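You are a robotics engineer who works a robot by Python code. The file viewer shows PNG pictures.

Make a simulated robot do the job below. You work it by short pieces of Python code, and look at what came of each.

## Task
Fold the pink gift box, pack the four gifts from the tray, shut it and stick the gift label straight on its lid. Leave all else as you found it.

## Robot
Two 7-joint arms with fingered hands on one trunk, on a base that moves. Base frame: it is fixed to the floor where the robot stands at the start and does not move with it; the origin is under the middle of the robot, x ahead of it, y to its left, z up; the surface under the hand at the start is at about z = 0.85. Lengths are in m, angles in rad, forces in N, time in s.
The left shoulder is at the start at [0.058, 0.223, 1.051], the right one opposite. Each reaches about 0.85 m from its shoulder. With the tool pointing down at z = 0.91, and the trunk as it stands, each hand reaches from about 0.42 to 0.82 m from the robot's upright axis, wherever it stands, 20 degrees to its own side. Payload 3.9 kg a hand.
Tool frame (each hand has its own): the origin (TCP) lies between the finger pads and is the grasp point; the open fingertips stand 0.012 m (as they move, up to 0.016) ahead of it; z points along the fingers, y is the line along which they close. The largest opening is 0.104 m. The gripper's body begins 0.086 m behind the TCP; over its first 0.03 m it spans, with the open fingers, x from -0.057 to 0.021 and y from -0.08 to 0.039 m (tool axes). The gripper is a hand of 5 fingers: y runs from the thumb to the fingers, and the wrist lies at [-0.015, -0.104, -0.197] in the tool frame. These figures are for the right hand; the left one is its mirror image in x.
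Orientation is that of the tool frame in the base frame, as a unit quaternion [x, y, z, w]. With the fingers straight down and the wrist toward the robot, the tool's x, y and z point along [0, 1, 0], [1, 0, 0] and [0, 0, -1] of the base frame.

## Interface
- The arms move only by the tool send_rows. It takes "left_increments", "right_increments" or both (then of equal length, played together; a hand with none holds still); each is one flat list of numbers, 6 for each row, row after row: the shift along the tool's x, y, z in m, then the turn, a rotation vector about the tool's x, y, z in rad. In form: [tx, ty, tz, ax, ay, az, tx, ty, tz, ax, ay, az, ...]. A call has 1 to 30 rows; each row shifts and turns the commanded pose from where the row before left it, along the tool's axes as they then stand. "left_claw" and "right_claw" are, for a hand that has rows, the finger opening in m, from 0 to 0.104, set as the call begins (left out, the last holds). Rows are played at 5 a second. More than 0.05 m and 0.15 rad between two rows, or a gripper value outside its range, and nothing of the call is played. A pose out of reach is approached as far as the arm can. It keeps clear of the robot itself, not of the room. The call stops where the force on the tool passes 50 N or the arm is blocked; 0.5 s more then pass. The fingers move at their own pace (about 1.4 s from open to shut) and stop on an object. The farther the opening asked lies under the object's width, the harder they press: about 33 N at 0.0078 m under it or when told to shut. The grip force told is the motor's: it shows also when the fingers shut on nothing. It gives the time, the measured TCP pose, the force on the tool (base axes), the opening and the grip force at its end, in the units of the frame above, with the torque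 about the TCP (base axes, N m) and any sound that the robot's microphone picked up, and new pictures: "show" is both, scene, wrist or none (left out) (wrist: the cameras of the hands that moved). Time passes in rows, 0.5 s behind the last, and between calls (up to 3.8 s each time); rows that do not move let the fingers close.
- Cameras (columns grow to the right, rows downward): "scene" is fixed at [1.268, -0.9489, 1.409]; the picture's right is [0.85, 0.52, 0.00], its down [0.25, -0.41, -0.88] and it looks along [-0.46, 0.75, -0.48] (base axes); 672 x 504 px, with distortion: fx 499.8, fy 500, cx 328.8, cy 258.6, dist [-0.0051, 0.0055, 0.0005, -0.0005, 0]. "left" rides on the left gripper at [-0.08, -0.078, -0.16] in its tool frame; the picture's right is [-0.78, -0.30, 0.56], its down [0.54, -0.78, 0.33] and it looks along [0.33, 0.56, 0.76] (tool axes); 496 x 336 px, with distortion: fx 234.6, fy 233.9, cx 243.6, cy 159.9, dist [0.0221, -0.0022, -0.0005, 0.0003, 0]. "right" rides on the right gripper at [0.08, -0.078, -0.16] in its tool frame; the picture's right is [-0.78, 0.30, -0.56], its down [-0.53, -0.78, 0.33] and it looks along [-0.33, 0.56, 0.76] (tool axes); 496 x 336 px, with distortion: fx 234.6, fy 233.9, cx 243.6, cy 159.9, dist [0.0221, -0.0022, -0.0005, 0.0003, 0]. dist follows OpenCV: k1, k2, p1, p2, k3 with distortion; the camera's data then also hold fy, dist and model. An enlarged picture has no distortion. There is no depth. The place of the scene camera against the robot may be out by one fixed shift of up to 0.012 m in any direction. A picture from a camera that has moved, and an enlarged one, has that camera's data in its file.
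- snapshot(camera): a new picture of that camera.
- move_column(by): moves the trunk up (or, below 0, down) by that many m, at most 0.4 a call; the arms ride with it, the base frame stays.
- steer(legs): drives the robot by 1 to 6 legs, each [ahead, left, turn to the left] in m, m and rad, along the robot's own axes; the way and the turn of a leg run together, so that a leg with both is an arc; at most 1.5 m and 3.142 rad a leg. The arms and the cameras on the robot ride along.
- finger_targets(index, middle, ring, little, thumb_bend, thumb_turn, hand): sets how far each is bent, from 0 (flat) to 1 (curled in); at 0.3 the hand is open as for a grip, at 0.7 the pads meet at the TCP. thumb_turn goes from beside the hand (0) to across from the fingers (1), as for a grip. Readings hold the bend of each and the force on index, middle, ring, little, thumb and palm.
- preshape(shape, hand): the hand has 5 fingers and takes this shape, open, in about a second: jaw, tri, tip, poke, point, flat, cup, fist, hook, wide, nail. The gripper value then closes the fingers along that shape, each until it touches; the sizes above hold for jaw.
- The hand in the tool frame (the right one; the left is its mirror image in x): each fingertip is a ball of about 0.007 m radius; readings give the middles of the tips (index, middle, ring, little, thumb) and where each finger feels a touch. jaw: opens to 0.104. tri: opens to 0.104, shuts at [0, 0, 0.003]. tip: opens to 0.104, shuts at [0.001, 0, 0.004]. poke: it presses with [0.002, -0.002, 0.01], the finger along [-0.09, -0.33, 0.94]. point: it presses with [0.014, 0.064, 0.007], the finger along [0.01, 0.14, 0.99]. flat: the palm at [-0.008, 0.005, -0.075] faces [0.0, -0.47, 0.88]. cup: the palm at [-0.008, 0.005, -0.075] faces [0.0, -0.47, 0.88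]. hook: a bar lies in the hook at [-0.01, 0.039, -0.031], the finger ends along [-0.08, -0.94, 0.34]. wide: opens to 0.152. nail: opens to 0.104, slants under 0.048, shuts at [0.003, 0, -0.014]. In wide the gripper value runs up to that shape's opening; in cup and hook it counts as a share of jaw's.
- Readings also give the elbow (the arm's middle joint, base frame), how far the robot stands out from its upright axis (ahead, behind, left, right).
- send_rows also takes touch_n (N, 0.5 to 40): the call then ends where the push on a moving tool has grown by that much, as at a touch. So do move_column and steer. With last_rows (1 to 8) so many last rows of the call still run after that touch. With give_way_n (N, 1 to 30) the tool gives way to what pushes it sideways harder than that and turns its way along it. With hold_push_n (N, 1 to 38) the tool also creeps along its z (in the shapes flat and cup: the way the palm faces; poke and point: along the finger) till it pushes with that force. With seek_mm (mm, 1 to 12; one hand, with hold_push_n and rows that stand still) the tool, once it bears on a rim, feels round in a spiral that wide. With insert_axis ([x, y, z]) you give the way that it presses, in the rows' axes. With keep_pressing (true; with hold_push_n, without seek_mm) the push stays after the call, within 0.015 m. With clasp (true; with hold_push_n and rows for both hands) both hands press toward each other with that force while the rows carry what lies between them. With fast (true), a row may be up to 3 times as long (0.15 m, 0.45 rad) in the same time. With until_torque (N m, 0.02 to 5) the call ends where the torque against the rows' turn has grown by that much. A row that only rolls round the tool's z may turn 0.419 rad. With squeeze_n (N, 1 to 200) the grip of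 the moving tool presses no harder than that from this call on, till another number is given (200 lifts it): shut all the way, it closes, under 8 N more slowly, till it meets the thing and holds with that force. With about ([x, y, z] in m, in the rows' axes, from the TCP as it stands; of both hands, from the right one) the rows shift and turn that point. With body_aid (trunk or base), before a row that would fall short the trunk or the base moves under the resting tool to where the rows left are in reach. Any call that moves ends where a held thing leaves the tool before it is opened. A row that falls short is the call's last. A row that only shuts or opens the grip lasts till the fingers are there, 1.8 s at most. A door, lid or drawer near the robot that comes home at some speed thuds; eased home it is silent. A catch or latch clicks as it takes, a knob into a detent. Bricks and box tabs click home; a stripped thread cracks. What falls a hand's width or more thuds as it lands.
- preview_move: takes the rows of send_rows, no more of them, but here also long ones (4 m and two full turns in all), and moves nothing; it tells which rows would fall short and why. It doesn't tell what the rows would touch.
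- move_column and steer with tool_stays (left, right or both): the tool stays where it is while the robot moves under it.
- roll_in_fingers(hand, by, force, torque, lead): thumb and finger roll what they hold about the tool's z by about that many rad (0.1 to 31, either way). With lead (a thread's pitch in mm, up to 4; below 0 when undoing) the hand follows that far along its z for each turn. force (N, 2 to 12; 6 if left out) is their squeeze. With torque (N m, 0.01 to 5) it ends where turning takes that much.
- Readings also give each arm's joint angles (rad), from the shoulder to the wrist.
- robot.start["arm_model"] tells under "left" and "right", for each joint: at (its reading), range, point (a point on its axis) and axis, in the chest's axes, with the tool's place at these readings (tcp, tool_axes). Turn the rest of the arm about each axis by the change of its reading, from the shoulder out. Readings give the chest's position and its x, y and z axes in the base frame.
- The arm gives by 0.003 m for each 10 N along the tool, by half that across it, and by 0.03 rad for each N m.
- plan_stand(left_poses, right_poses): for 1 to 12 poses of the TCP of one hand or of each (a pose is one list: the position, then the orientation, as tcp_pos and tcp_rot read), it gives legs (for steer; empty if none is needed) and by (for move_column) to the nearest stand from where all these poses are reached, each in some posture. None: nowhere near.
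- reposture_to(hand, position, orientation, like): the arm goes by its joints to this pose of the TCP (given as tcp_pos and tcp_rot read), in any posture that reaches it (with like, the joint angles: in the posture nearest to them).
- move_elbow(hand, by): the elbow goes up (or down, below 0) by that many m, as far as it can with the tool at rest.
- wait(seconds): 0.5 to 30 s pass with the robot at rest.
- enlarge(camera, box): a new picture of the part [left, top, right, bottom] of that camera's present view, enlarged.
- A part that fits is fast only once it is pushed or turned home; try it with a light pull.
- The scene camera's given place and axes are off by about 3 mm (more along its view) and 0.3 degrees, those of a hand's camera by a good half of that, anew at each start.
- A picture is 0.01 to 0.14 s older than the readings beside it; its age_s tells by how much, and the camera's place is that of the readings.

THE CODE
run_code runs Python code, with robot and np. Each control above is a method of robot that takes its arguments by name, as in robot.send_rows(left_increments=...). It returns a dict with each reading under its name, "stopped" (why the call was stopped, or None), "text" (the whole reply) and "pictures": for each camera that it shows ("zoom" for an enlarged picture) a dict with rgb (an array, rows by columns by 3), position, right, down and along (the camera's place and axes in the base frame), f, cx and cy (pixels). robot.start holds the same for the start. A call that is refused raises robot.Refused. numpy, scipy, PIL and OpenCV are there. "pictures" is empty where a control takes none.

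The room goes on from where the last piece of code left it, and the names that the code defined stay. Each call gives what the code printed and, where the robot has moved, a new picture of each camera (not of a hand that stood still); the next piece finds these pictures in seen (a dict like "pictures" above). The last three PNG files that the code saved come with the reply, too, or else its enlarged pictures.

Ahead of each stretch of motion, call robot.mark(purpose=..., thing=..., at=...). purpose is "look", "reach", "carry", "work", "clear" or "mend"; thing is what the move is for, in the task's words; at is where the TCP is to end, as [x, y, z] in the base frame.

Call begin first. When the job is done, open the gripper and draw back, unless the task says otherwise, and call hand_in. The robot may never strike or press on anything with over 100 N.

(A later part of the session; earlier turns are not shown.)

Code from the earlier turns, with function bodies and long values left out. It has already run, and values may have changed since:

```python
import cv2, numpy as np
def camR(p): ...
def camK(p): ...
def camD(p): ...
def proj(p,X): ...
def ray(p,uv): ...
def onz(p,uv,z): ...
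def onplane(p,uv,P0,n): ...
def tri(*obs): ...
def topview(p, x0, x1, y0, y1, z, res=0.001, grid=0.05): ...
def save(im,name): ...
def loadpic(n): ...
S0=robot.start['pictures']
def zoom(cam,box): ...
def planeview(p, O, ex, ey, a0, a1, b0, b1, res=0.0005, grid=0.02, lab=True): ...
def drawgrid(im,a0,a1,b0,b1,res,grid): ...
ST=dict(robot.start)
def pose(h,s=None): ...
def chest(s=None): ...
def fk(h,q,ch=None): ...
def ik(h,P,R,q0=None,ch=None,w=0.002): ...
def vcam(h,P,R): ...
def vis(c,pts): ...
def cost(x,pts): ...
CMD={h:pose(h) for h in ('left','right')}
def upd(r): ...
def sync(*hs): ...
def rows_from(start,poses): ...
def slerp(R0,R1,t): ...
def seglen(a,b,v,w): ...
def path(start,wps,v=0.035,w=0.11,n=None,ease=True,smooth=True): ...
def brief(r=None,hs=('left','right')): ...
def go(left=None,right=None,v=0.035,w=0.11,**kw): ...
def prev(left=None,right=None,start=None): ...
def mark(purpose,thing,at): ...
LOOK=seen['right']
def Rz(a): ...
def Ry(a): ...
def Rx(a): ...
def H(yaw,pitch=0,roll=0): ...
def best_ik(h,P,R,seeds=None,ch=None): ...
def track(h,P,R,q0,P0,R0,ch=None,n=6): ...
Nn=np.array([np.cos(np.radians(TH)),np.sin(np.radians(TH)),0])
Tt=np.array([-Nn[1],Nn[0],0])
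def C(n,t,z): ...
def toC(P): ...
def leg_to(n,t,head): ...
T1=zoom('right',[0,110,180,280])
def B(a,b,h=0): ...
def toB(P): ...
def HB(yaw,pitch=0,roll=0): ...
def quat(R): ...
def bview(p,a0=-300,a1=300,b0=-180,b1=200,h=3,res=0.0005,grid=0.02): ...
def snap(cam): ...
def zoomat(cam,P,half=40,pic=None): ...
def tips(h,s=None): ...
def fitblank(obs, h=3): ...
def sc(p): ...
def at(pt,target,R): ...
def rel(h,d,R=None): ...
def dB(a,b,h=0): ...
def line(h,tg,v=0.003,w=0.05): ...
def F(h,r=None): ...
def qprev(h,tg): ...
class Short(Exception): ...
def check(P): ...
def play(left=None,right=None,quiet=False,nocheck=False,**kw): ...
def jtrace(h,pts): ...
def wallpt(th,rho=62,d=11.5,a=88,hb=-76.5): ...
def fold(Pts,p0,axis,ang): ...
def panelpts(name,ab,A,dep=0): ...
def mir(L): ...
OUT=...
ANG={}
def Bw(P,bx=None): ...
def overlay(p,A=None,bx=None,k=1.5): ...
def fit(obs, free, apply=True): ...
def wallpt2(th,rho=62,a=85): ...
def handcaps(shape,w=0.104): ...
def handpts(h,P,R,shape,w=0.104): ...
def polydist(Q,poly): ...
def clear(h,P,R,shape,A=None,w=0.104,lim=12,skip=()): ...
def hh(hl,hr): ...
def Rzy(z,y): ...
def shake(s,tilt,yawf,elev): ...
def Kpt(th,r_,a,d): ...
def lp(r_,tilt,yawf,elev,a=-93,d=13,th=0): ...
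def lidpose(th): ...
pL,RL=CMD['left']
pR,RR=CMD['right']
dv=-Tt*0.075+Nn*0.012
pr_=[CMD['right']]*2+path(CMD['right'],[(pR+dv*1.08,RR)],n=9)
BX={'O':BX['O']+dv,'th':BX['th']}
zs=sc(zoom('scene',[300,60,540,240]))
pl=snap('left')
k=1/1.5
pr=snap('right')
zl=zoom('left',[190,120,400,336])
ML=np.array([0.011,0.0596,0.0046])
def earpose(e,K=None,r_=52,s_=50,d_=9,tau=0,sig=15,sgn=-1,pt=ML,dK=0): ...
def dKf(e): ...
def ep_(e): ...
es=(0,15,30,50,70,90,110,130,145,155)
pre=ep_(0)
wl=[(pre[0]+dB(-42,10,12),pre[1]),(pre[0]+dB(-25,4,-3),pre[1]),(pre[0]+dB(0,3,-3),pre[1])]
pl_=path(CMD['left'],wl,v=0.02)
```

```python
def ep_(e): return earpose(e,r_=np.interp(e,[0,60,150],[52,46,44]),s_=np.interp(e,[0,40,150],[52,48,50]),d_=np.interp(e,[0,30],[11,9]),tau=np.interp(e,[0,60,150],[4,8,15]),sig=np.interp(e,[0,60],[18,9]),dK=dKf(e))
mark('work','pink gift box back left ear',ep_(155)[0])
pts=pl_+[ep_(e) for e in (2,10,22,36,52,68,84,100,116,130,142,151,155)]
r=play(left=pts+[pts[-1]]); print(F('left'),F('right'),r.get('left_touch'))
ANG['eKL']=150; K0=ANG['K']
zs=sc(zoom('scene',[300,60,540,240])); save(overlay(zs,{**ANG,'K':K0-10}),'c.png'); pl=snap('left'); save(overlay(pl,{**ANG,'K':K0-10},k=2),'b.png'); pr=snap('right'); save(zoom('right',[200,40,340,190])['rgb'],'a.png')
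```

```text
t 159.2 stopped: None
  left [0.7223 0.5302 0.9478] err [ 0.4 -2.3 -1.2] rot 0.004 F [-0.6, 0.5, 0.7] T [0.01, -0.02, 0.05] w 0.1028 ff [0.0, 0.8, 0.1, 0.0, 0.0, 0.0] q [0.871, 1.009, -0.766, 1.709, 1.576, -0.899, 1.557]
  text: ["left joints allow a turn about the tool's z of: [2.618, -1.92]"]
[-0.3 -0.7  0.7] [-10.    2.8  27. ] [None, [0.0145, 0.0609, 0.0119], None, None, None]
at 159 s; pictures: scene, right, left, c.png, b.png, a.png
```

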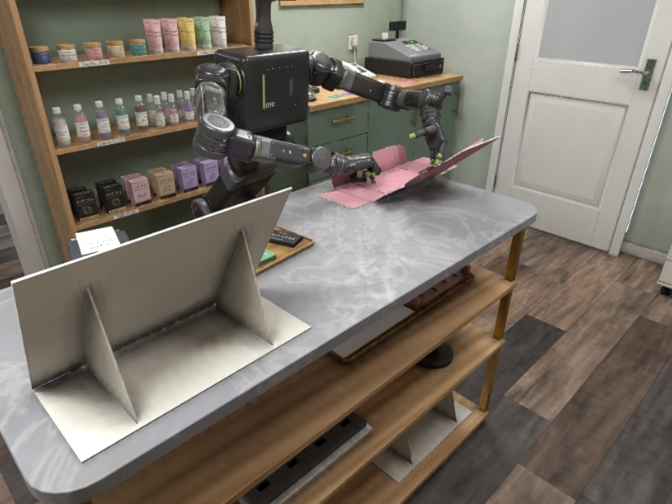

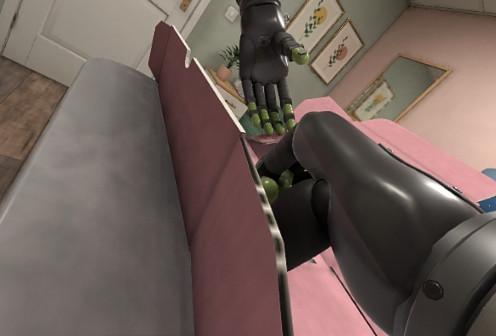

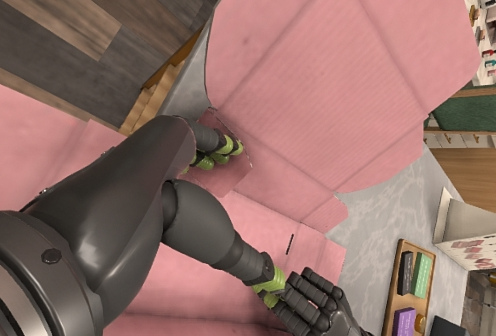

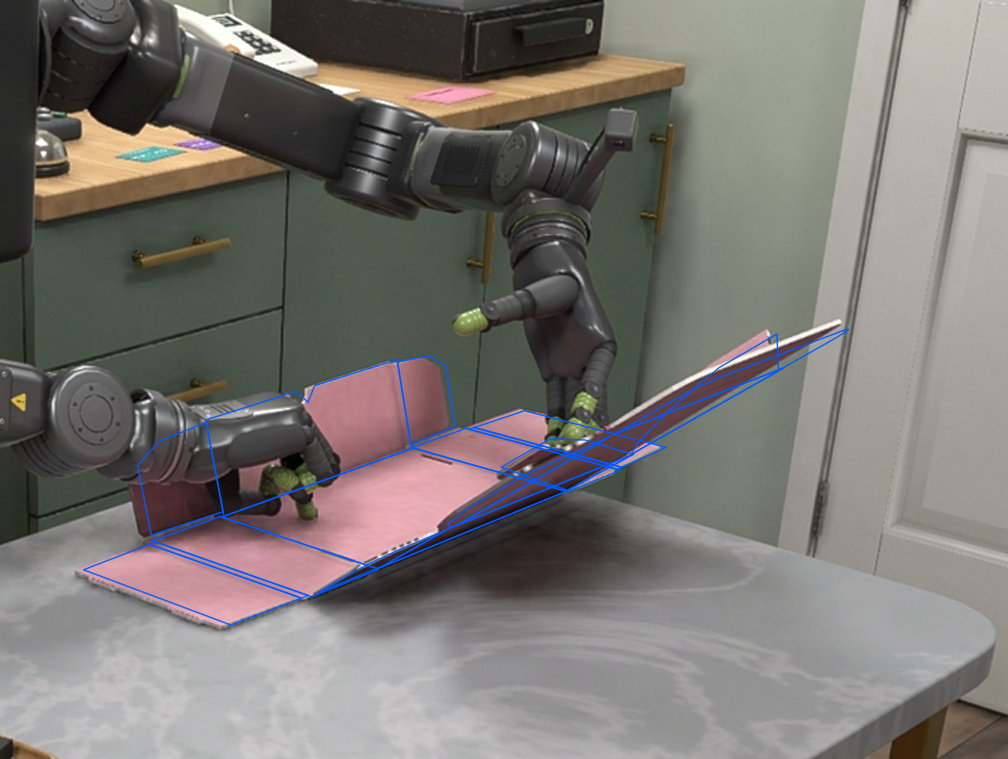

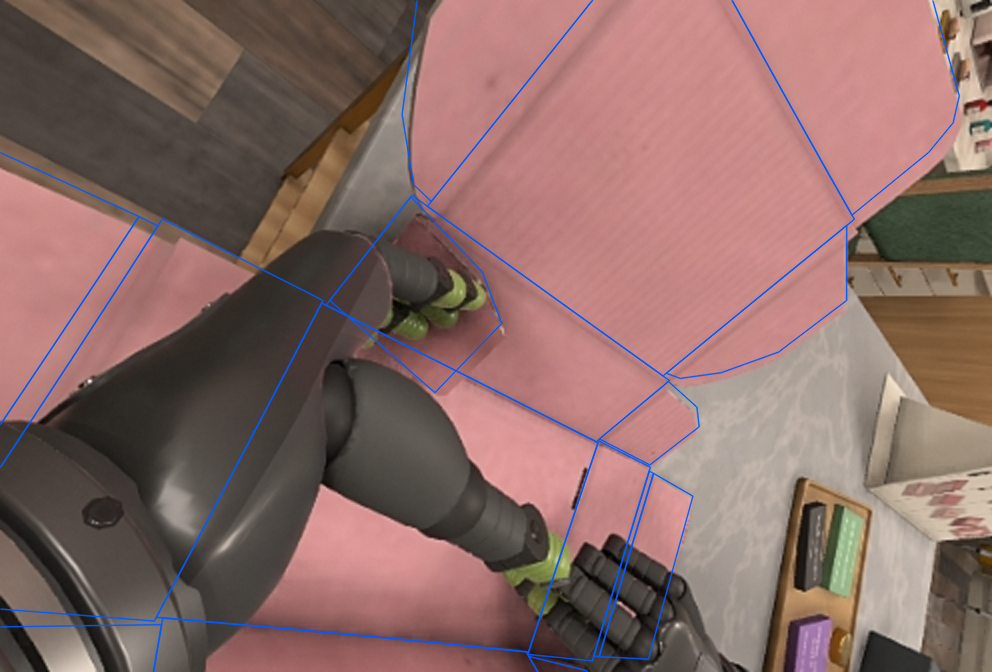

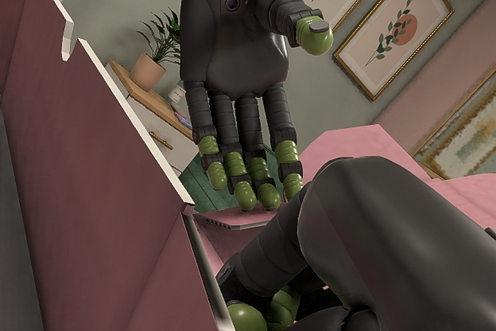

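```python
BX={'O':B(4,-1,0),'th':BX['th']}
def dKf(e): return np.interp(e,[0,15,45,90,130,160,175],[0,7,6,0,-7,-12,-14])
pR,RR=CMD['right']
r=play(left=[ep_(e) for e in (161,168,173,174)]+[ep_(174)],right=[(pR+dB(-3,0,1),RR),(pR+dB(-6,0,2),RR)]); print(F('left'),F('right'),r.get('left_touch'))
save(zoom('right',[200,40,340,190])['rgb'],'a.png')
mark('clear','pink gift box back left ear',ep_(60)[0])
last=ep_(62); 
pts=[ep_(e) for e in (168,154,136,118,100,84,70,62)]+[(last[0]+dB(-14,-6,8),last[1]),(last[0]+dB(-24,-10,16),last[1])]
r=play(left=pts); print(F('left'),F('right'),r.get('left_touch'))
ANG['eKL']=80
zs=sc(zoom('scene',[300,60,540,240])); save(overlay(zs),'c.png'); pl=snap('left'); save(overlay(pl,k=2),'b.png')
```

```text
t 160.6 stopped: None
  left [0.7276 0.517  0.9353] err [-1.1 -2.2 -0.3] rot 0.004 F [-0.5, 0.7, 1.7] T [0.01, -0.03, 0.01] w 0.1025 ff [0.1, 0.0, 1.8, 0.0, 0.0, 0.0] q [0.873, 0.962, -0.784, 1.672, 1.545, -0.887, 1.553]
  right [0.6071 0.4175 0.8597] err [ 2.   3.5 16.8] rot 0.036 F [6.2, 3.0, 27.4] T [0.14, -0.02, -0.02] w 0.0002 ff [26.4, 0.0, 0.0, 0.0, 0.1, 0.0] q [1.346, 0.611, -1.761, 1.777, 0.789, -0.021, 0.461]
  text: ["left joints allow a turn about the tool's z of: [2.618, -1.92]", "right joints allow a turn about the tool's z of: [2.094, -4.887]"]
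[-0.6 -0.7  1.7] [-4.4  5.3 27.4] [None, None, [0.0305, 0.0628, 0.0066], None, None]
t 163.1 stopped: None
  left [0.7136 0.6349 0.9755] err [-1.7 -1.4 -0.5] rot 0.004 F [0.4, -0.5, 0.3] T [-0.03, 0.02, 0.03] w 0.1025 ff [0.0, 0.1, 0.1, 0.0, 0.0, 0.0] q [0.756, 1.18, -0.595, 1.557, 2.018, -1.049, 1.124]
  text: ["left joints allow a turn about the tool's z of: [2.269, -1.396]"]
[0.4 0.5 0.3] [ 0.8  2.2 25.7] None
at 163 s; pictures: scene, left, a.png, c.png, b.png
```

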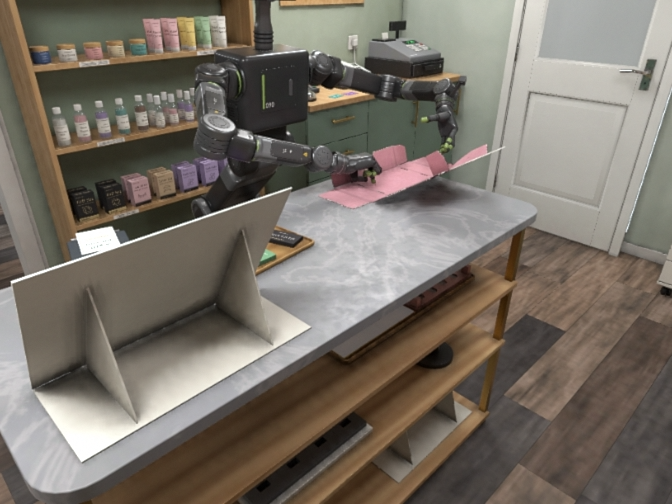

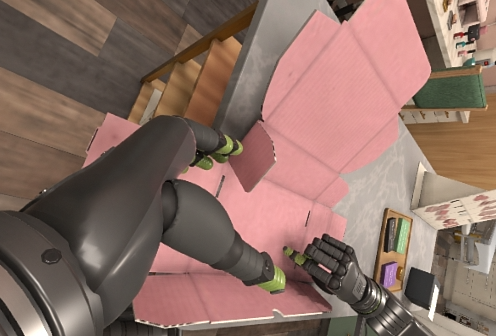

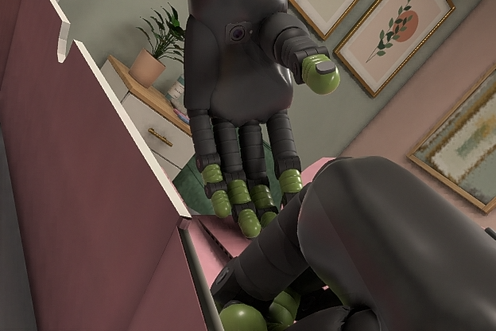

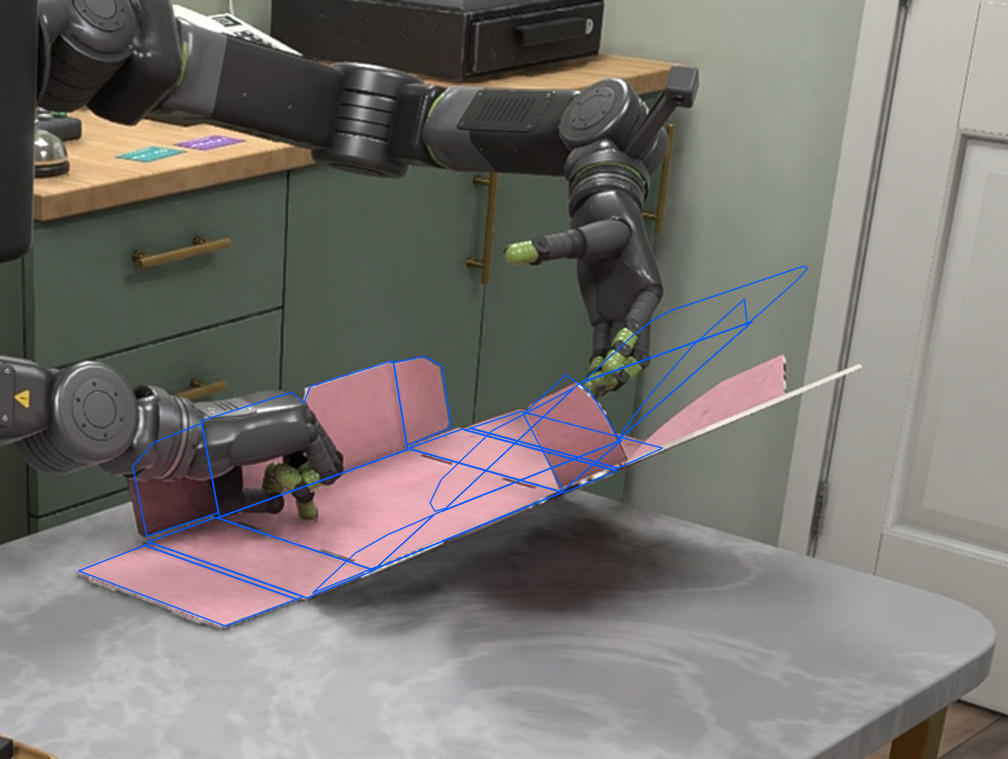

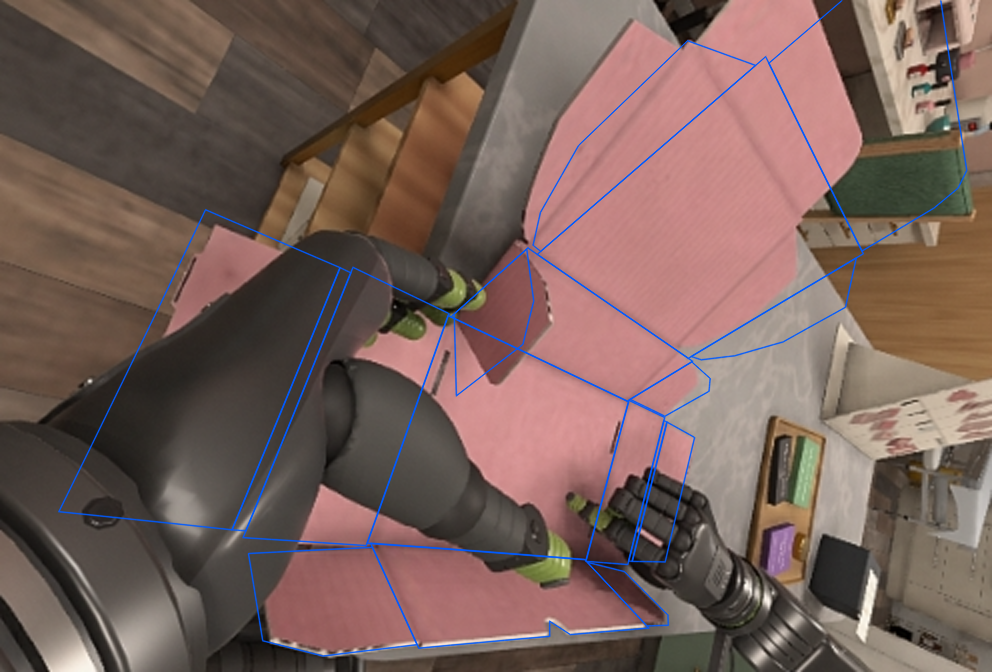

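```python
k=1/1.5; pl=snap('left'); zs=sc(zoom('scene',[300,60,540,240])); zl=zoom('left',[195,90,375,250]); save(zl['rgb'],'a.png')
fit([(zs,(225*k,626*k),'R3',(270.5,72)),(zs,(79*k,571*k),'R3',(270.5,-72)),(zs,(437*k,458*k),'base',(-112.7,-40.7)),(zs,(520*k,483*k),'base',(-112.7,40.7)),(zs,(392*k,361*k),'F',(-116,-151)),(zs,(783*k,356*k),'dL',(-172,271)),(zs,(523*k,413*k),'eKL',(-188,80)),(zs,(575*k,386*k),'eKL',(-188,133)),(pl,(247.5,192),'eKL',(-188,80),1.5),(pl,(275.5,161),'eKL',(-188,133),1.5),(pl,(308,218.5),'base',(112.7,40.7)),(pl,(220.5,186),'base',(-112.7,40.7)),(pl,(316,11),'dL',(-172,271)),(pl,(399,111),'lid',(107,299))],['K','lid','dL','F','eKL','pose'])
save(overlay(zs),'c.png'); save(overlay(pl,k=2),'b.png')
```

```text
fit {'K': 33.4, 'lid': -1.4, 'dL': 27.2, 'F': 75.7, 'eKL': 92.7} [ 2.1 -1.6 -0. ] res [2.8 3.6 1.7 2.5 1.2 1.1 4.6 3.  1.4 3.  0.4 2.6 7.1 5. ]
at 163 s; pictures: a.png, c.png, b.png
```

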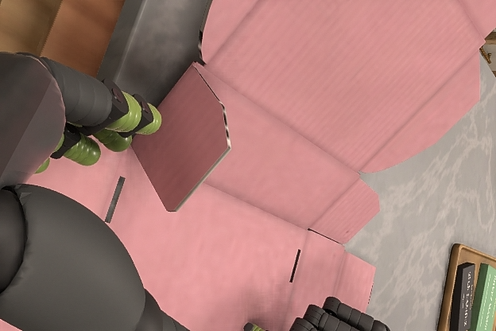

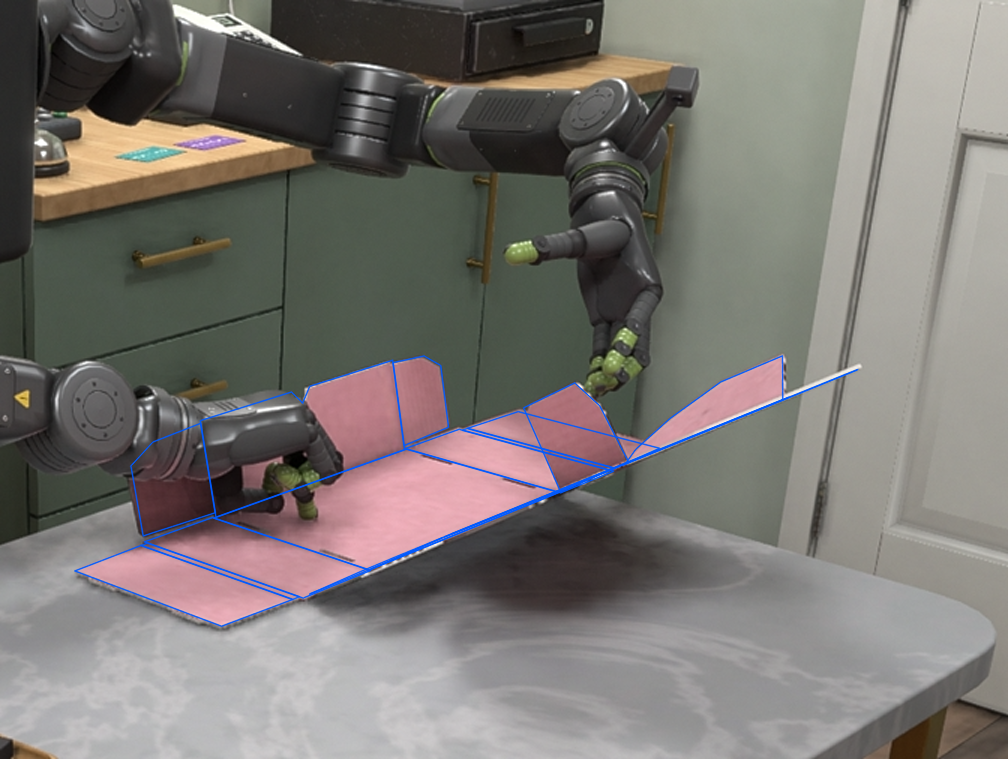

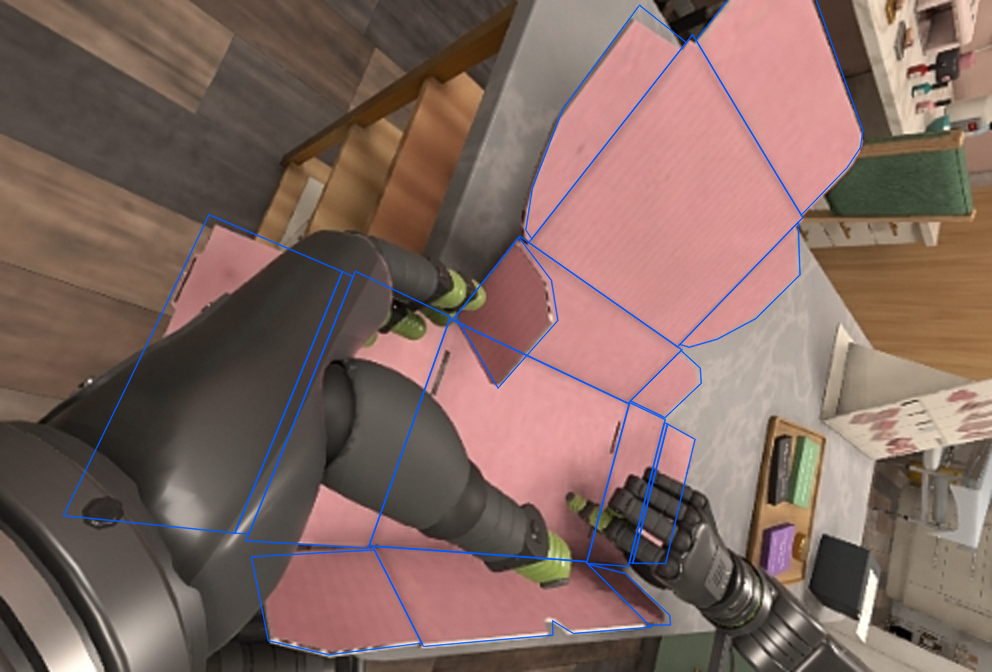

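```python
def fear(e,sgn=-1,r_=50,s_=50,d_=9,dF=0):
    Fa=np.radians(ANG['F']+dF); u=np.array([0,-np.cos(Fa),np.sin(Fa)]); nr=np.array([0,np.sin(Fa),np.cos(Fa)]); ao=np.array([sgn,0,0.])
    e_=np.radians(e); d=ao*np.cos(e_)+nr*np.sin(e_); o=-nr*np.cos(e_)+ao*np.sin(e_)
    return B(*(np.array([sgn*116,-76.5,1.5])+r_*u+s_*d+d_*o))
I44=np.array([-0.006,0.029,0.008])
def dFf(e): return np.interp(e,[-6,15,50,90,140],[0,6,6,2,0])
def fp_(e): return at(I44,fear(e,-1,r_=50,s_=np.interp(e,[0,90],[44,50]),d_=np.interp(e,[0,60,90],[20,11,9]),dF=dFf(e)),HB(np.interp(e,[0,70,140],[-25,-15,-5]),np.interp(e,[0,90,140],[2,6,14])))
es=(-6,10,30,50,70,90,110,125,138)
for e in es: print(e,clear('left',*fp_(e),'jaw',{'eFL':e,'F':ANG['F']+dFf(e)},w=0.044,lim=8),hh((*fp_(e),'jaw',0.044),(*pose('right'),'poke'))[0])
pre=fp_(-6); pL,RL=CMD['left']
wl=[(B(-215,-40,135),slerp(RL,pre[1],0.55)),(pre[0]+dB(-12,-10,50),pre[1]),(pre[0]+dB(0,-5,0),pre[1])]
pl_=path(CMD['left'],wl,v=0.03,w=0.125)
for i in range(len(pl_)): print(i,clear('left',*pl_[i],'jaw',w=0.104 if i<3 else 0.044,lim=12),end='; ')
print(); print(jtrace('left',pl_+[fp_(e) for e in es])[:,[3,5,7]].round(2).T)
```

```text
-6 eFL/m1:-8 eFL/r2:-7 eFL/m2:-7 eFL/i1:-2 eFL/i2:0 eFL/r1:4 219
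10 eFL/m1:-3 eFL/m2:-2 eFL/i1:-2 eFL/i2:-1 eFL/r2:0 eFL/r1:6 221
30 eFL/i1:-4 eFL/i2:-3 eFL/m1:2 eFL/m2:3 218
50 eFL/i1:-4 eFL/i2:-3 eFL/m1:7 eFL/m2:8 210
70 eFL/i1:-3 eFL/i2:-2 197
90 eFL/i2:-1 eFL/i1:-1 181
110 F/t2:-2 F/t1:5 eFL/t2:-2 eFL/i2:-1 eFL/i1:2 eFL/t1:7 164
125 F/t2:-1 F/t1:7 eFL/i2:-1 eFL/i1:3 eFL/t2:5 152
138 F/t2:6 eFL/i2:-1 eFL/i1:4 143
0 ; 1 ; 2 ; 3 ; 4 ; 5 ; 6 ; 7 ; 8 ; 9 ; 10 ; 11 ; 12 ; 13 ; 14 ; 15 ; 16 eFL/r2:2 eFL/m2:2 eFL/m1:4 eFL/i1:6 eFL/i2:7; 17 eFL/r2:-5 eFL/m1:-5 eFL/m2:-4 eFL/i1:2 eFL/r1:3 eFL/i2:4; 
[[ 1.53  1.52  1.52  1.54  1.56  1.6   1.65  1.7   1.77  1.86  1.97  2.09  2.2   2.3   2.37  2.4   2.4   2.39  2.38  2.33  2.3   2.28  2.29  2.32  2.39  2.44
   2.49]
 [-1.1  -1.15 -1.2  -1.23 -1.25 -1.26 -1.25 -1.24 -1.21 -1.16 -1.05 -0.93 -0.82 -0.74 -0.68 -0.66 -0.65 -0.65 -0.67 -0.72 -0.79 -0.89 -1.   -1.11 -1.18 -1.24
  -1.3 ]
 [ 0.    0.    0.    0.    0.    0.    0.    0.    0.    0.    0.01  0.01  0.02  0.04  0.08  0.1   0.1   0.09  0.08  0.05  0.03  0.03  0.03  0.05  0.09  0.14
   0.21]]
at 163 s; pictures: none, as the robot has not moved
```

```python
def fp_(e): return at(I44,fear(e,-1,r_=50,s_=np.interp(e,[0,90],[42,50]),d_=np.interp(e,[-6,30,60,90],[30,17,12,9]),dF=dFf(e)),HB(np.interp(e,[0,70,140],[-32,-22,-20]),np.interp(e,[0,90,140],[-2,0,3])))
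es=(-6,10,30,50,70,90,110,125,138)
for e in es: print(e,clear('left',*fp_(e),'jaw',{'eFL':e,'F':ANG['F']+dFf(e)},w=0.044,lim=6))
pre=fp_(-6)
wl=[(B(-215,-40,135),slerp(RL,pre[1],0.55)),(pre[0]+dB(-12,-6,50),pre[1]),(pre[0]+dB(0,-3,0),pre[1])]
pl_=path(CMD['left'],wl,v=0.03,w=0.125)
for i in range(len(pl_)): print(i,clear('left',*pl_[i],'jaw',w=0.104 if i<3 else 0.044,lim=12),end='; ')
print(); jt=jtrace('left',pl_+[fp_(e) for e in es]); print(jt[:,3].round(2))
if jt[:,3].max()<2.41:
    mark('work','pink gift box front left ear',fp_(138)[0])
    pts=pl_+[fp_(e) for e in (2,14,28,44,60,76,92,108,122,133,138)]
    r=play(left=pts,left_claw=0.044,squeeze_n=4); print(F('left'),F('right'),r.get('left_touch'),r['left_fingertips'])
    ANG['eFL']=135
    zs=sc(zoom('scene',[330,90,490,210])); save(overlay(zs),'c.png'); pl=snap('left'); save(overlay(pl,k=2),'b.png')
```

```text
-6 eFL/r2:-6 eFL/m1:-5 eFL/r1:-3 eFL/m2:-1 eFL/i1:6
10 eFL/m1:-3 eFL/m2:-2 eFL/r2:-1 eFL/i1:1 eFL/r1:3 eFL/i2:4
30 eFL/i1:-4 eFL/i2:-3 eFL/m1:-1 eFL/m2:0
50 eFL/i1:-6 eFL/i2:-4 eFL/m1:4 eFL/m2:5
70 eFL/i1:-4 eFL/i2:-3
90 eFL/i2:-3 eFL/i1:-2
110 eFL/i2:-1 eFL/i1:1 eFL/t2:6
125 F/t2:-5 F/t1:6 eFL/t2:-4 eFL/i2:0 eFL/i1:4
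138 F/t2:-1 eFL/i2:0 eFL/t2:3 eFL/i1:5
0 ; 1 ; 2 ; 3 ; 4 ; 5 ; 6 ; 7 ; 8 ; 9 ; 10 ; 11 ; 12 ; 13 ; 14 ; 15 ; 16 eFL/r2:0 eFL/m1:3 eFL/m2:4 eFL/r1:9 eFL/i1:11; 17 eFL/r2:-5 eFL/r1:-3 eFL/m1:-2 eFL/m2:1 eFL/l2:6 eFL/i1:8 eFL/m0:10 eFL/i2:12; 
[1.53 1.51 1.5  1.5  1.52 1.55 1.59 1.64 1.7  1.79 1.9  2.02 2.14 2.24 2.31 2.34 2.35 2.35 2.34 2.27 2.22 2.19 2.2  2.21 2.25 2.28 2.32]
t 169.6 stopped: None
  left [0.5951 0.5954 0.9173] err [-1.6 -1.6  0.9] rot 0.005 F [0.2, 0.6, 0.8] T [0.01, -0.02, 0.06] w 0.0443 ff [0.8, 0.0, 0.0, 0.0, 0.1, 0.0] q [0.744, 1.18, -0.682, 2.327, 0.956, -1.234, 0.658]
  text: ["left joints allow a turn about the tool's z of: [3.84, -1.92]"]
[-0.6  0.1  0.8] [ 0.5  3.5 24.4] [[-0.0121, 0.0282, 0.0053], None, None, None, None] [[-0.0056, 0.0298, 0.0042], [0.0109, 0.0292, 0.0037], [0.0277, 0.0297, 0.0002], [0.0429, 0.0314, -0.0119], [-0.0001, -0.0303, 0.0039]]
at 170 s; pictures: scene, left, c.png, b.png
```

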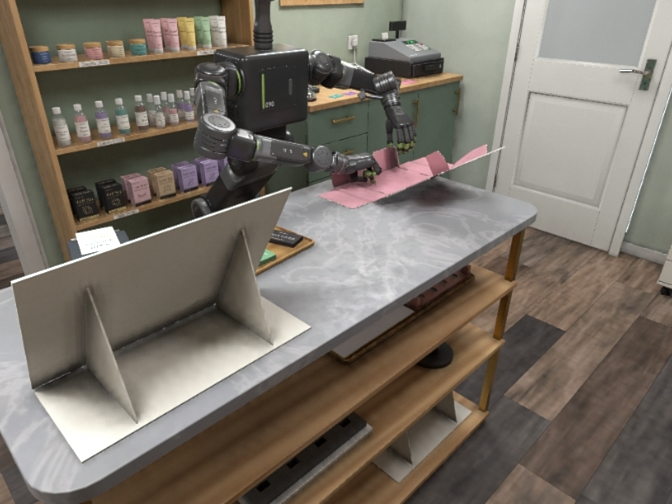

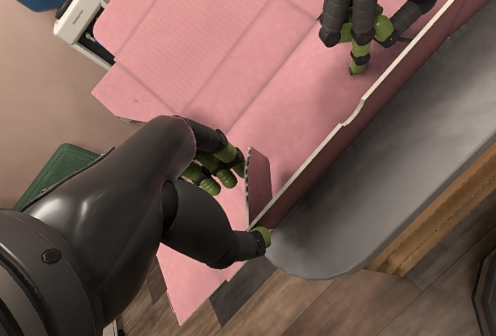

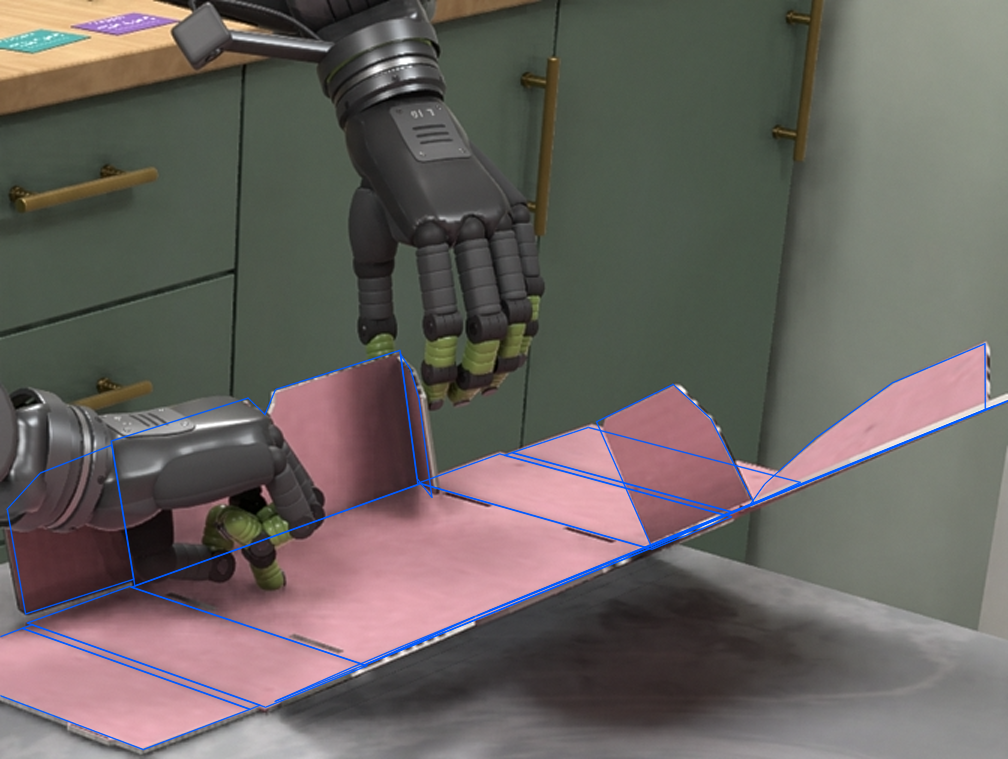

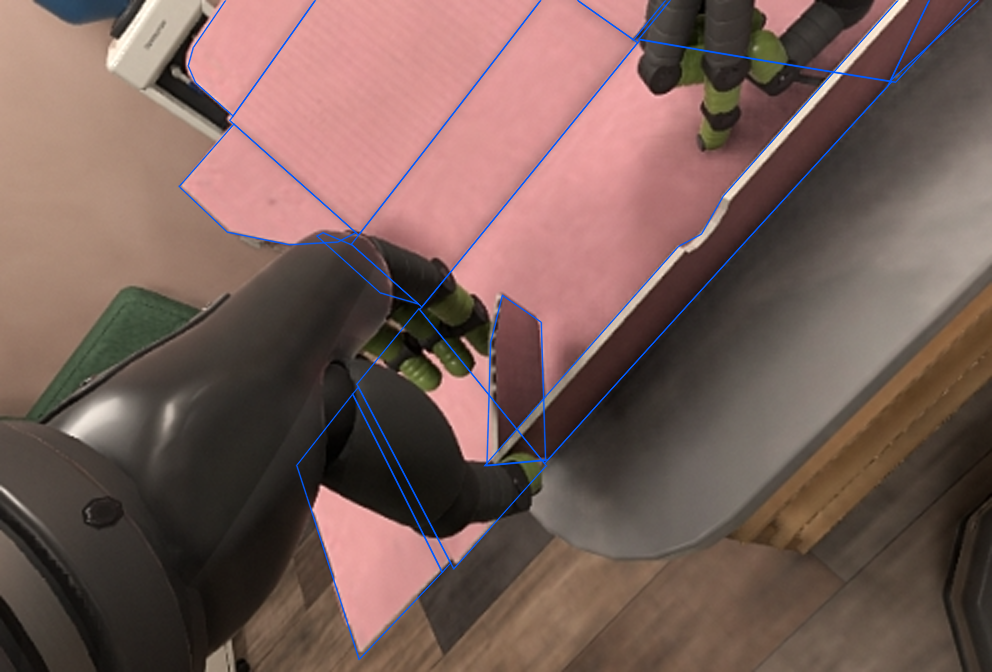

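```python
import inspect
for k,v in OUT.items(): print(k, np.round(np.array(v),1).tolist())
brief()
ps=snap('scene'); pl=snap('left'); pr=snap('right')
save(overlay(pl),'l.png'); save(overlay(pr),'r.png')
z=zoomat('scene',B(0,30,30),half=110)
save(overlay(sc(z),k=1),'s.png')
for e in (135,150,160,170): 
    print(e, fp_(e))
```

```text
base [[-118.5, -76.5], [118.5, -76.5], [118.5, 76.5], [-118.5, 76.5]]
F [[-116.0, -76.5], [116.0, -76.5], [116.0, -151.0], [11.0, -151.0], [0.0, -140.0], [-11.0, -151.0], [-116.0, -151.0]]
K [[-116.0, 76.5], [116.0, 76.5], [116.0, 150.0], [-116.0, 150.0]]
eFR [[116.0, -80.0], [188.0, -80.0], [188.0, -133.0], [164.0, -145.5], [116.0, -149.0]]
eKR [[116.0, 80.0], [188.0, 80.0], [188.0, 133.0], [164.0, 145.5], [116.0, 149.0]]
R1 [[118.5, -78.0], [193.0, -78.0], [193.0, 78.0], [118.5, 78.0]]
R2 [[193.0, -74.5], [200.0, -74.5], [200.0, 74.5], [193.0, 74.5]]
R3 [[200.0, -74.5], [270.5, -72.0], [270.5, 72.0], [200.0, 74.5]]
lid [[-107, 150], [107, 150], [107, 299], [-107, 299]]
dR [[107, 153], [122, 156], [148, 178], [172, 216], [172, 271], [107, 294]]
tuck [[-102.5, 299.0], [102.5, 299.0], [102.5, 346.0], [96.0, 361.0], [82.0, 367.0], [-82.0, 367.0], [-96.0, 361.0], [-102.5, 346.0]]
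eFL [[-116.0, -80.0], [-188.0, -80.0], [-188.0, -133.0], [-164.0, -145.5], [-116.0, -149.0]]
eKL [[-116.0, 80.0], [-188.0, 80.0], [-188.0, 133.0], [-164.0, 145.5], [-116.0, 149.0]]
L1 [[-118.5, -78.0], [-193.0, -78.0], [-193.0, 78.0], [-118.5, 78.0]]
L2 [[-193.0, -74.5], [-200.0, -74.5], [-200.0, 74.5], [-193.0, 74.5]]
L3 [[-200.0, -74.5], [-270.5, -72.0], [-270.5, 72.0], [-200.0, 74.5]]
dL [[-107, 153], [-122, 156], [-148, 178], [-172, 216], [-172, 271], [-107, 294]]
t 169.6 stopped: None
  left [0.5951 0.5954 0.9173] err [-1.6 -1.6  0.9] rot 0.005 F [0.2, 0.6, 0.8] T [0.01, -0.02, 0.06] w 0.0443 ff [0.8, 0.0, 0.0, 0.0, 0.1, 0.0] q [0.744, 1.18, -0.682, 2.327, 0.956, -1.234, 0.658]
  right [0.6048 0.416  0.8599] err [-0.3  2.  17. ] rot 0.035 F [3.3, -1.3, 24.4] T [0.09, -0.01, 0.0] w 0.0002 ff [25.3, 0.1, 0.1, 0.0, 0.1, 0.1] q [1.346, 0.611, -1.768, 1.773, 0.789, -0.019, 0.461]
  text: ["left joints allow a turn about the tool's z of: [3.84, -1.92]"]
135 (array([0.5989, 0.5987, 0.9168]), array([[ 0.5592,  0.8281,  0.0391],
       [ 0.829 , -0.5586, -0.0263],
       [ 0.    ,  0.0471, -0.9989]]))
150 (array([0.5879, 0.5913, 0.9145]), array([[ 0.5572,  0.8293,  0.0435],
       [ 0.8304, -0.5564, -0.0292],
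       [ 0.    ,  0.0523, -0.9986]]))
160 (array([0.5798, 0.588 , 0.9127]), array([[ 0.5572,  0.8293,  0.0435],
       [ 0.8304, -0.5564, -0.0292],
       [ 0.    ,  0.0523, -0.9986]]))
170 (array([0.5714, 0.5862, 0.9108]), array([[ 0.5572,  0.8293,  0.0435],
       [ 0.8304, -0.5564, -0.0292],
       [ 0.    ,  0.0523, -0.9986]]))
at 170 s; pictures: l.png, r.png, s.png
```

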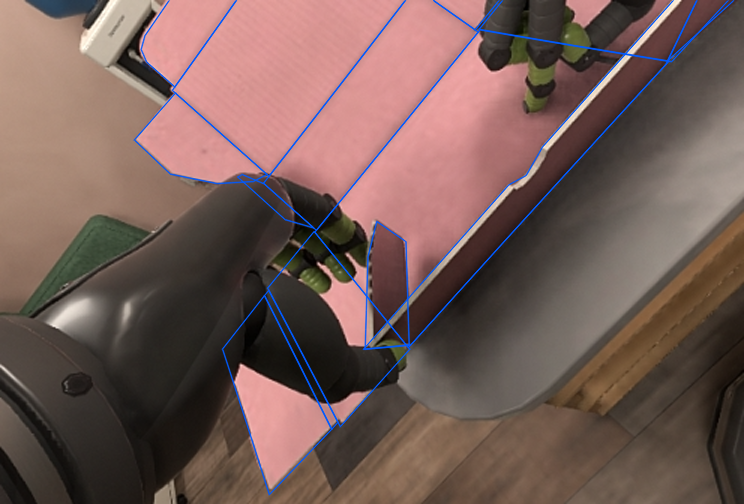

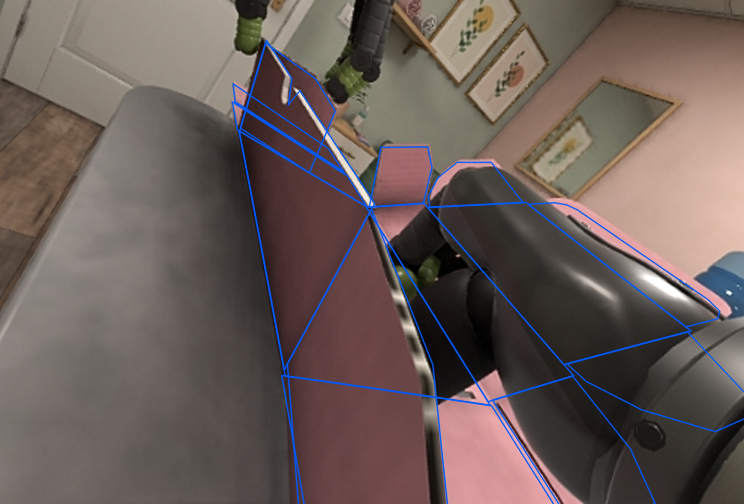

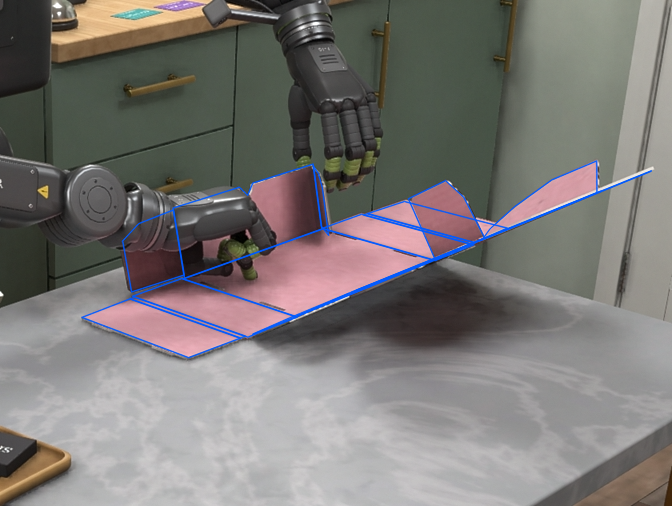

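```python
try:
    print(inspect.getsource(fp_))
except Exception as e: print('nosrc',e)
print({k:(np.round(v,4).tolist() if hasattr(v,'__len__') and not isinstance(v,(str,dict)) else v) for k,v in ST.items() if k not in('pictures','text')} if isinstance(ST,dict) else ST)
print([np.round(toB(p),1) for p in tips('left')])
print([np.round(toB(p),1) for p in tips('right')])
print(toB(pose('left')[0]), toB(CMD['left'][0]))
for n in 'PKR IL ML I44 FT TB NT'.split(): print(n, globals()[n])
from PIL import Image
save(ps['rgb'],'s.png')
print(type(LOOK), type(S0), type(T1))
```

```text
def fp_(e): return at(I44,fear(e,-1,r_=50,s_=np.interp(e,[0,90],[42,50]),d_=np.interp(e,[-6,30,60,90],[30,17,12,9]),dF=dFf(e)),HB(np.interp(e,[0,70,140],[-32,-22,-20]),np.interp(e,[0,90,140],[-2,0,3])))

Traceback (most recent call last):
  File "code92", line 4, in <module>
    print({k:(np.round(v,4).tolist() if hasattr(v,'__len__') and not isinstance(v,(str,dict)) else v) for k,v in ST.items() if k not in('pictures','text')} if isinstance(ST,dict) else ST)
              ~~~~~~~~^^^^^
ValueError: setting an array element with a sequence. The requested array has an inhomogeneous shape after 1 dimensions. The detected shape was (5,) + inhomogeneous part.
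at 170 s; pictures: none, as the robot has not moved
```

```python
print(ST.keys())
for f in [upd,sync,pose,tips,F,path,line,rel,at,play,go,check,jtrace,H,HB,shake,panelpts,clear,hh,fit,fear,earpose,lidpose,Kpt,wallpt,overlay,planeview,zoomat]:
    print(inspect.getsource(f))
print([np.round(toB(p),1) for p in tips('left')])
print([np.round(toB(p),1) for p in tips('right')])
print(toB(pose('left')[0]), toB(CMD['left'][0]))
for n in 'PKR IL ML I44 FT TB NT'.split(): print(n, globals()[n])
```

```text
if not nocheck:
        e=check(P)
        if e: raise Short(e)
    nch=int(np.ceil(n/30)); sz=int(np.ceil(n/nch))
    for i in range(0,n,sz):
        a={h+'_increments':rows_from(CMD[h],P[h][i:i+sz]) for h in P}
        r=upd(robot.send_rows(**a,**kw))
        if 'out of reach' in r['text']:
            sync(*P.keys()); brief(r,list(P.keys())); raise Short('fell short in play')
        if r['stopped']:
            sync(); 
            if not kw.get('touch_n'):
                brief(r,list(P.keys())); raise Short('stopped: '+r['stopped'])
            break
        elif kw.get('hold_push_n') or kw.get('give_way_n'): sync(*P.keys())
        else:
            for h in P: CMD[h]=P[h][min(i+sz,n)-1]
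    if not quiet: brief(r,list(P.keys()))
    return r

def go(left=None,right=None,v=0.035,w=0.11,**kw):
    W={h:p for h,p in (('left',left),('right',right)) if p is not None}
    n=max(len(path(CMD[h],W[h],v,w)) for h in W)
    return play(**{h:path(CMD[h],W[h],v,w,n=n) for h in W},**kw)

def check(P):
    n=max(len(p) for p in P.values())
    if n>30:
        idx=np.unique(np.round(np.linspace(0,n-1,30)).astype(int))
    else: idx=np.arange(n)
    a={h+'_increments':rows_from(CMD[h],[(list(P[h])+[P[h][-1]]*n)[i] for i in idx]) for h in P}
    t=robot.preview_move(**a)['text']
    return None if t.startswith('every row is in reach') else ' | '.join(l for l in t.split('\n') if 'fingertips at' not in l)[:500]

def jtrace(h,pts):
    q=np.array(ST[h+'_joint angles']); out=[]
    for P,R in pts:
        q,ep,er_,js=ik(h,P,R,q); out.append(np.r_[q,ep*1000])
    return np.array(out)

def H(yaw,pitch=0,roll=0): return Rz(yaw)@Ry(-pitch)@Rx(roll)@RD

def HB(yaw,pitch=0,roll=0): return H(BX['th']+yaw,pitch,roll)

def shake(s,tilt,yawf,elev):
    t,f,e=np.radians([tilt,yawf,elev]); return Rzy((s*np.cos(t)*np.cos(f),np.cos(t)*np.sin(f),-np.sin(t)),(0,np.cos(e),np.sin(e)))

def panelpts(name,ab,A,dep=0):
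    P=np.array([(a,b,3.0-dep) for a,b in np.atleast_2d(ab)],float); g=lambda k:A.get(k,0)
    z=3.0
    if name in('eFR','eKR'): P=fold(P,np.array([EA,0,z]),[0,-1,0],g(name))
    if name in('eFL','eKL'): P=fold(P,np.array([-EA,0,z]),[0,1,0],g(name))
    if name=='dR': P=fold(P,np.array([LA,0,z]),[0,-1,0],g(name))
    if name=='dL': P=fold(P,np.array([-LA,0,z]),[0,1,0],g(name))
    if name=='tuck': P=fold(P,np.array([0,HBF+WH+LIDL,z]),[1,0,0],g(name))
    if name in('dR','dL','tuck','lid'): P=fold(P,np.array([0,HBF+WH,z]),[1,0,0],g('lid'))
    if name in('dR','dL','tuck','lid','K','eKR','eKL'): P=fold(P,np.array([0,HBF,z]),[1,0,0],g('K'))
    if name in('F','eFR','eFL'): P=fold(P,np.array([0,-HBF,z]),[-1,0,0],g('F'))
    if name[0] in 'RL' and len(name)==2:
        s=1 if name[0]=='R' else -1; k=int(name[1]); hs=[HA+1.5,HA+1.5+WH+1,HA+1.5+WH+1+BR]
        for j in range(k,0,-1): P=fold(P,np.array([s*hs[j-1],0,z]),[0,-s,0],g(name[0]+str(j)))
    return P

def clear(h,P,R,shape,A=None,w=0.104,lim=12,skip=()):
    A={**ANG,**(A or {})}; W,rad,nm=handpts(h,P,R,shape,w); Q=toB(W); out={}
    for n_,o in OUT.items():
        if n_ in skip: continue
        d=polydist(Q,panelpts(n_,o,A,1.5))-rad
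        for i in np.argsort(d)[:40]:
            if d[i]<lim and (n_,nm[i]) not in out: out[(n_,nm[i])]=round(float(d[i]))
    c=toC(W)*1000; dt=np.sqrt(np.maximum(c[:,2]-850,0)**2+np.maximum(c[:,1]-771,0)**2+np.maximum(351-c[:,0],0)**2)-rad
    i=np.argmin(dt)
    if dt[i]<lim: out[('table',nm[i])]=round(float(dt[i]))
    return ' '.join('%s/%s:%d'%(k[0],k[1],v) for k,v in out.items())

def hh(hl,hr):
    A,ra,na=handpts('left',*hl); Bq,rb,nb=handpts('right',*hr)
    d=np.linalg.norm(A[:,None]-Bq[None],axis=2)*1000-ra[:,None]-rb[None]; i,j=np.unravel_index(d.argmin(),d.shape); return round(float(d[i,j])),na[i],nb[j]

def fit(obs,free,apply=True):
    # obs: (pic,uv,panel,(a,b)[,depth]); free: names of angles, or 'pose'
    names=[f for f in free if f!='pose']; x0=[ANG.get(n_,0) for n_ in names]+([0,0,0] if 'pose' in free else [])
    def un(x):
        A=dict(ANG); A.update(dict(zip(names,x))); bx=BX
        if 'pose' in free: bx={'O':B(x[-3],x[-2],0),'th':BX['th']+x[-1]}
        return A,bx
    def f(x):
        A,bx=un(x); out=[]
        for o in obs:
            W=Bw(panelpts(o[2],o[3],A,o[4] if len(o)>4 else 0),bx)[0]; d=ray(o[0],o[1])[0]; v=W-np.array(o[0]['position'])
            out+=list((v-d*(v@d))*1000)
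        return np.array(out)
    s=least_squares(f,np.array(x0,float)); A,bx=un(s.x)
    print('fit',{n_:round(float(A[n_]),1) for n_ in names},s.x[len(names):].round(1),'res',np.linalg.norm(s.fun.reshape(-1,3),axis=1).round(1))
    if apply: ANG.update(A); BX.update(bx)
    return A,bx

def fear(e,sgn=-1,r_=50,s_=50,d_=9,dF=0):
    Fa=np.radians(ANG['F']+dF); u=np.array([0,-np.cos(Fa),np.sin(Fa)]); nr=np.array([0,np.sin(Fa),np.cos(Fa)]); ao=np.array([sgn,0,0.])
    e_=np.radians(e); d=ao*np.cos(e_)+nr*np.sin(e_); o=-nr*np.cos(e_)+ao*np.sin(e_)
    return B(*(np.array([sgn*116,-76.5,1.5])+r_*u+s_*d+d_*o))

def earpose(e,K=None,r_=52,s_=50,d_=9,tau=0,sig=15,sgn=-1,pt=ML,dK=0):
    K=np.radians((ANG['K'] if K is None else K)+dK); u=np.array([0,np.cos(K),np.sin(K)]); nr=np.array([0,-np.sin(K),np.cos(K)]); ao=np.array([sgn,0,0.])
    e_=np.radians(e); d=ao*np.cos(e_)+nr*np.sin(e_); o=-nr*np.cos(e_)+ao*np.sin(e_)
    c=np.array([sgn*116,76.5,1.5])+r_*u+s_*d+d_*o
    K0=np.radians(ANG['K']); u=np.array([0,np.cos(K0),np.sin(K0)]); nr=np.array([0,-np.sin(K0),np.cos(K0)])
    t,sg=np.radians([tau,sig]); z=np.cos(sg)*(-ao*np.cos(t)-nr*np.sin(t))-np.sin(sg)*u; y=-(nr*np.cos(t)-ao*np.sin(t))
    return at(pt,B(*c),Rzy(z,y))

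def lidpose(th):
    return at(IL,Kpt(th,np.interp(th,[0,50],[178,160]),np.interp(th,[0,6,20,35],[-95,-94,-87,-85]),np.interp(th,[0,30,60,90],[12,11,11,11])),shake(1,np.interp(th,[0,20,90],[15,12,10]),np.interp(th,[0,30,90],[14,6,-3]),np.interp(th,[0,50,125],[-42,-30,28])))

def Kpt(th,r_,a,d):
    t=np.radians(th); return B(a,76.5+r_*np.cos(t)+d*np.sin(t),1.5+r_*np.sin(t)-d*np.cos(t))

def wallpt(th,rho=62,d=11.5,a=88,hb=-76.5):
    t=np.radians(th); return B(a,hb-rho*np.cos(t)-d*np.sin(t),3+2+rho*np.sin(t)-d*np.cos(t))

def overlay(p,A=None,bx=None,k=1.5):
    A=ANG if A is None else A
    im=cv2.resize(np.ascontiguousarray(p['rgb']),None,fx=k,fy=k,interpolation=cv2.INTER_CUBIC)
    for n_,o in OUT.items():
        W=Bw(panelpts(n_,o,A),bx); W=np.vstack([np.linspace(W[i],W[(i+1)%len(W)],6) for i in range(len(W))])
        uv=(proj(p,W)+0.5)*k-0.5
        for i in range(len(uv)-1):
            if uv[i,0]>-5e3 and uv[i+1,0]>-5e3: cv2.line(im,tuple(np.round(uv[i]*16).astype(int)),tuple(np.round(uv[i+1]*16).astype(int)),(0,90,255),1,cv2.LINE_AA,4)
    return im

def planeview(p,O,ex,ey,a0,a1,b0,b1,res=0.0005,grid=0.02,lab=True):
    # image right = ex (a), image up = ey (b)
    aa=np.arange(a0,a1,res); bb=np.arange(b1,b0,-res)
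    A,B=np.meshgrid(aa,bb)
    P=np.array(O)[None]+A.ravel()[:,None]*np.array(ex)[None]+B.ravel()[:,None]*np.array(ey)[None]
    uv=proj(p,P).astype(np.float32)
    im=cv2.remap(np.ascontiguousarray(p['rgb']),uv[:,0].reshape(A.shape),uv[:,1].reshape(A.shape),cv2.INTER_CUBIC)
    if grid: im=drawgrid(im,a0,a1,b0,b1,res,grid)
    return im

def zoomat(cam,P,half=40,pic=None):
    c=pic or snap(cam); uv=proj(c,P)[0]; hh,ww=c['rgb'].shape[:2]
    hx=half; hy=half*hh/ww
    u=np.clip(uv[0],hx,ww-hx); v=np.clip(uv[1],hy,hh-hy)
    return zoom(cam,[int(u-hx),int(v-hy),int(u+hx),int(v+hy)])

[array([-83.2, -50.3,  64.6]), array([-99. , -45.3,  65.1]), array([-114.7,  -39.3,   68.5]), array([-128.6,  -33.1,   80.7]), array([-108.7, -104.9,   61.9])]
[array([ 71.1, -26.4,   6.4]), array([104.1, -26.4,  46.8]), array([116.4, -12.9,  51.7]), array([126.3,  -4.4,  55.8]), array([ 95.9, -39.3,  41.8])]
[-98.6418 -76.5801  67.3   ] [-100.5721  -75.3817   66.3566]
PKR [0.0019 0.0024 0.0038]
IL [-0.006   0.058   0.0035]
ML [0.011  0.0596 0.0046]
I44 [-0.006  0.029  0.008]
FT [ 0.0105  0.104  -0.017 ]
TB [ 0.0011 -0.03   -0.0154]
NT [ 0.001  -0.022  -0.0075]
at 170 s; pictures: none, as the robot has not moved
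```

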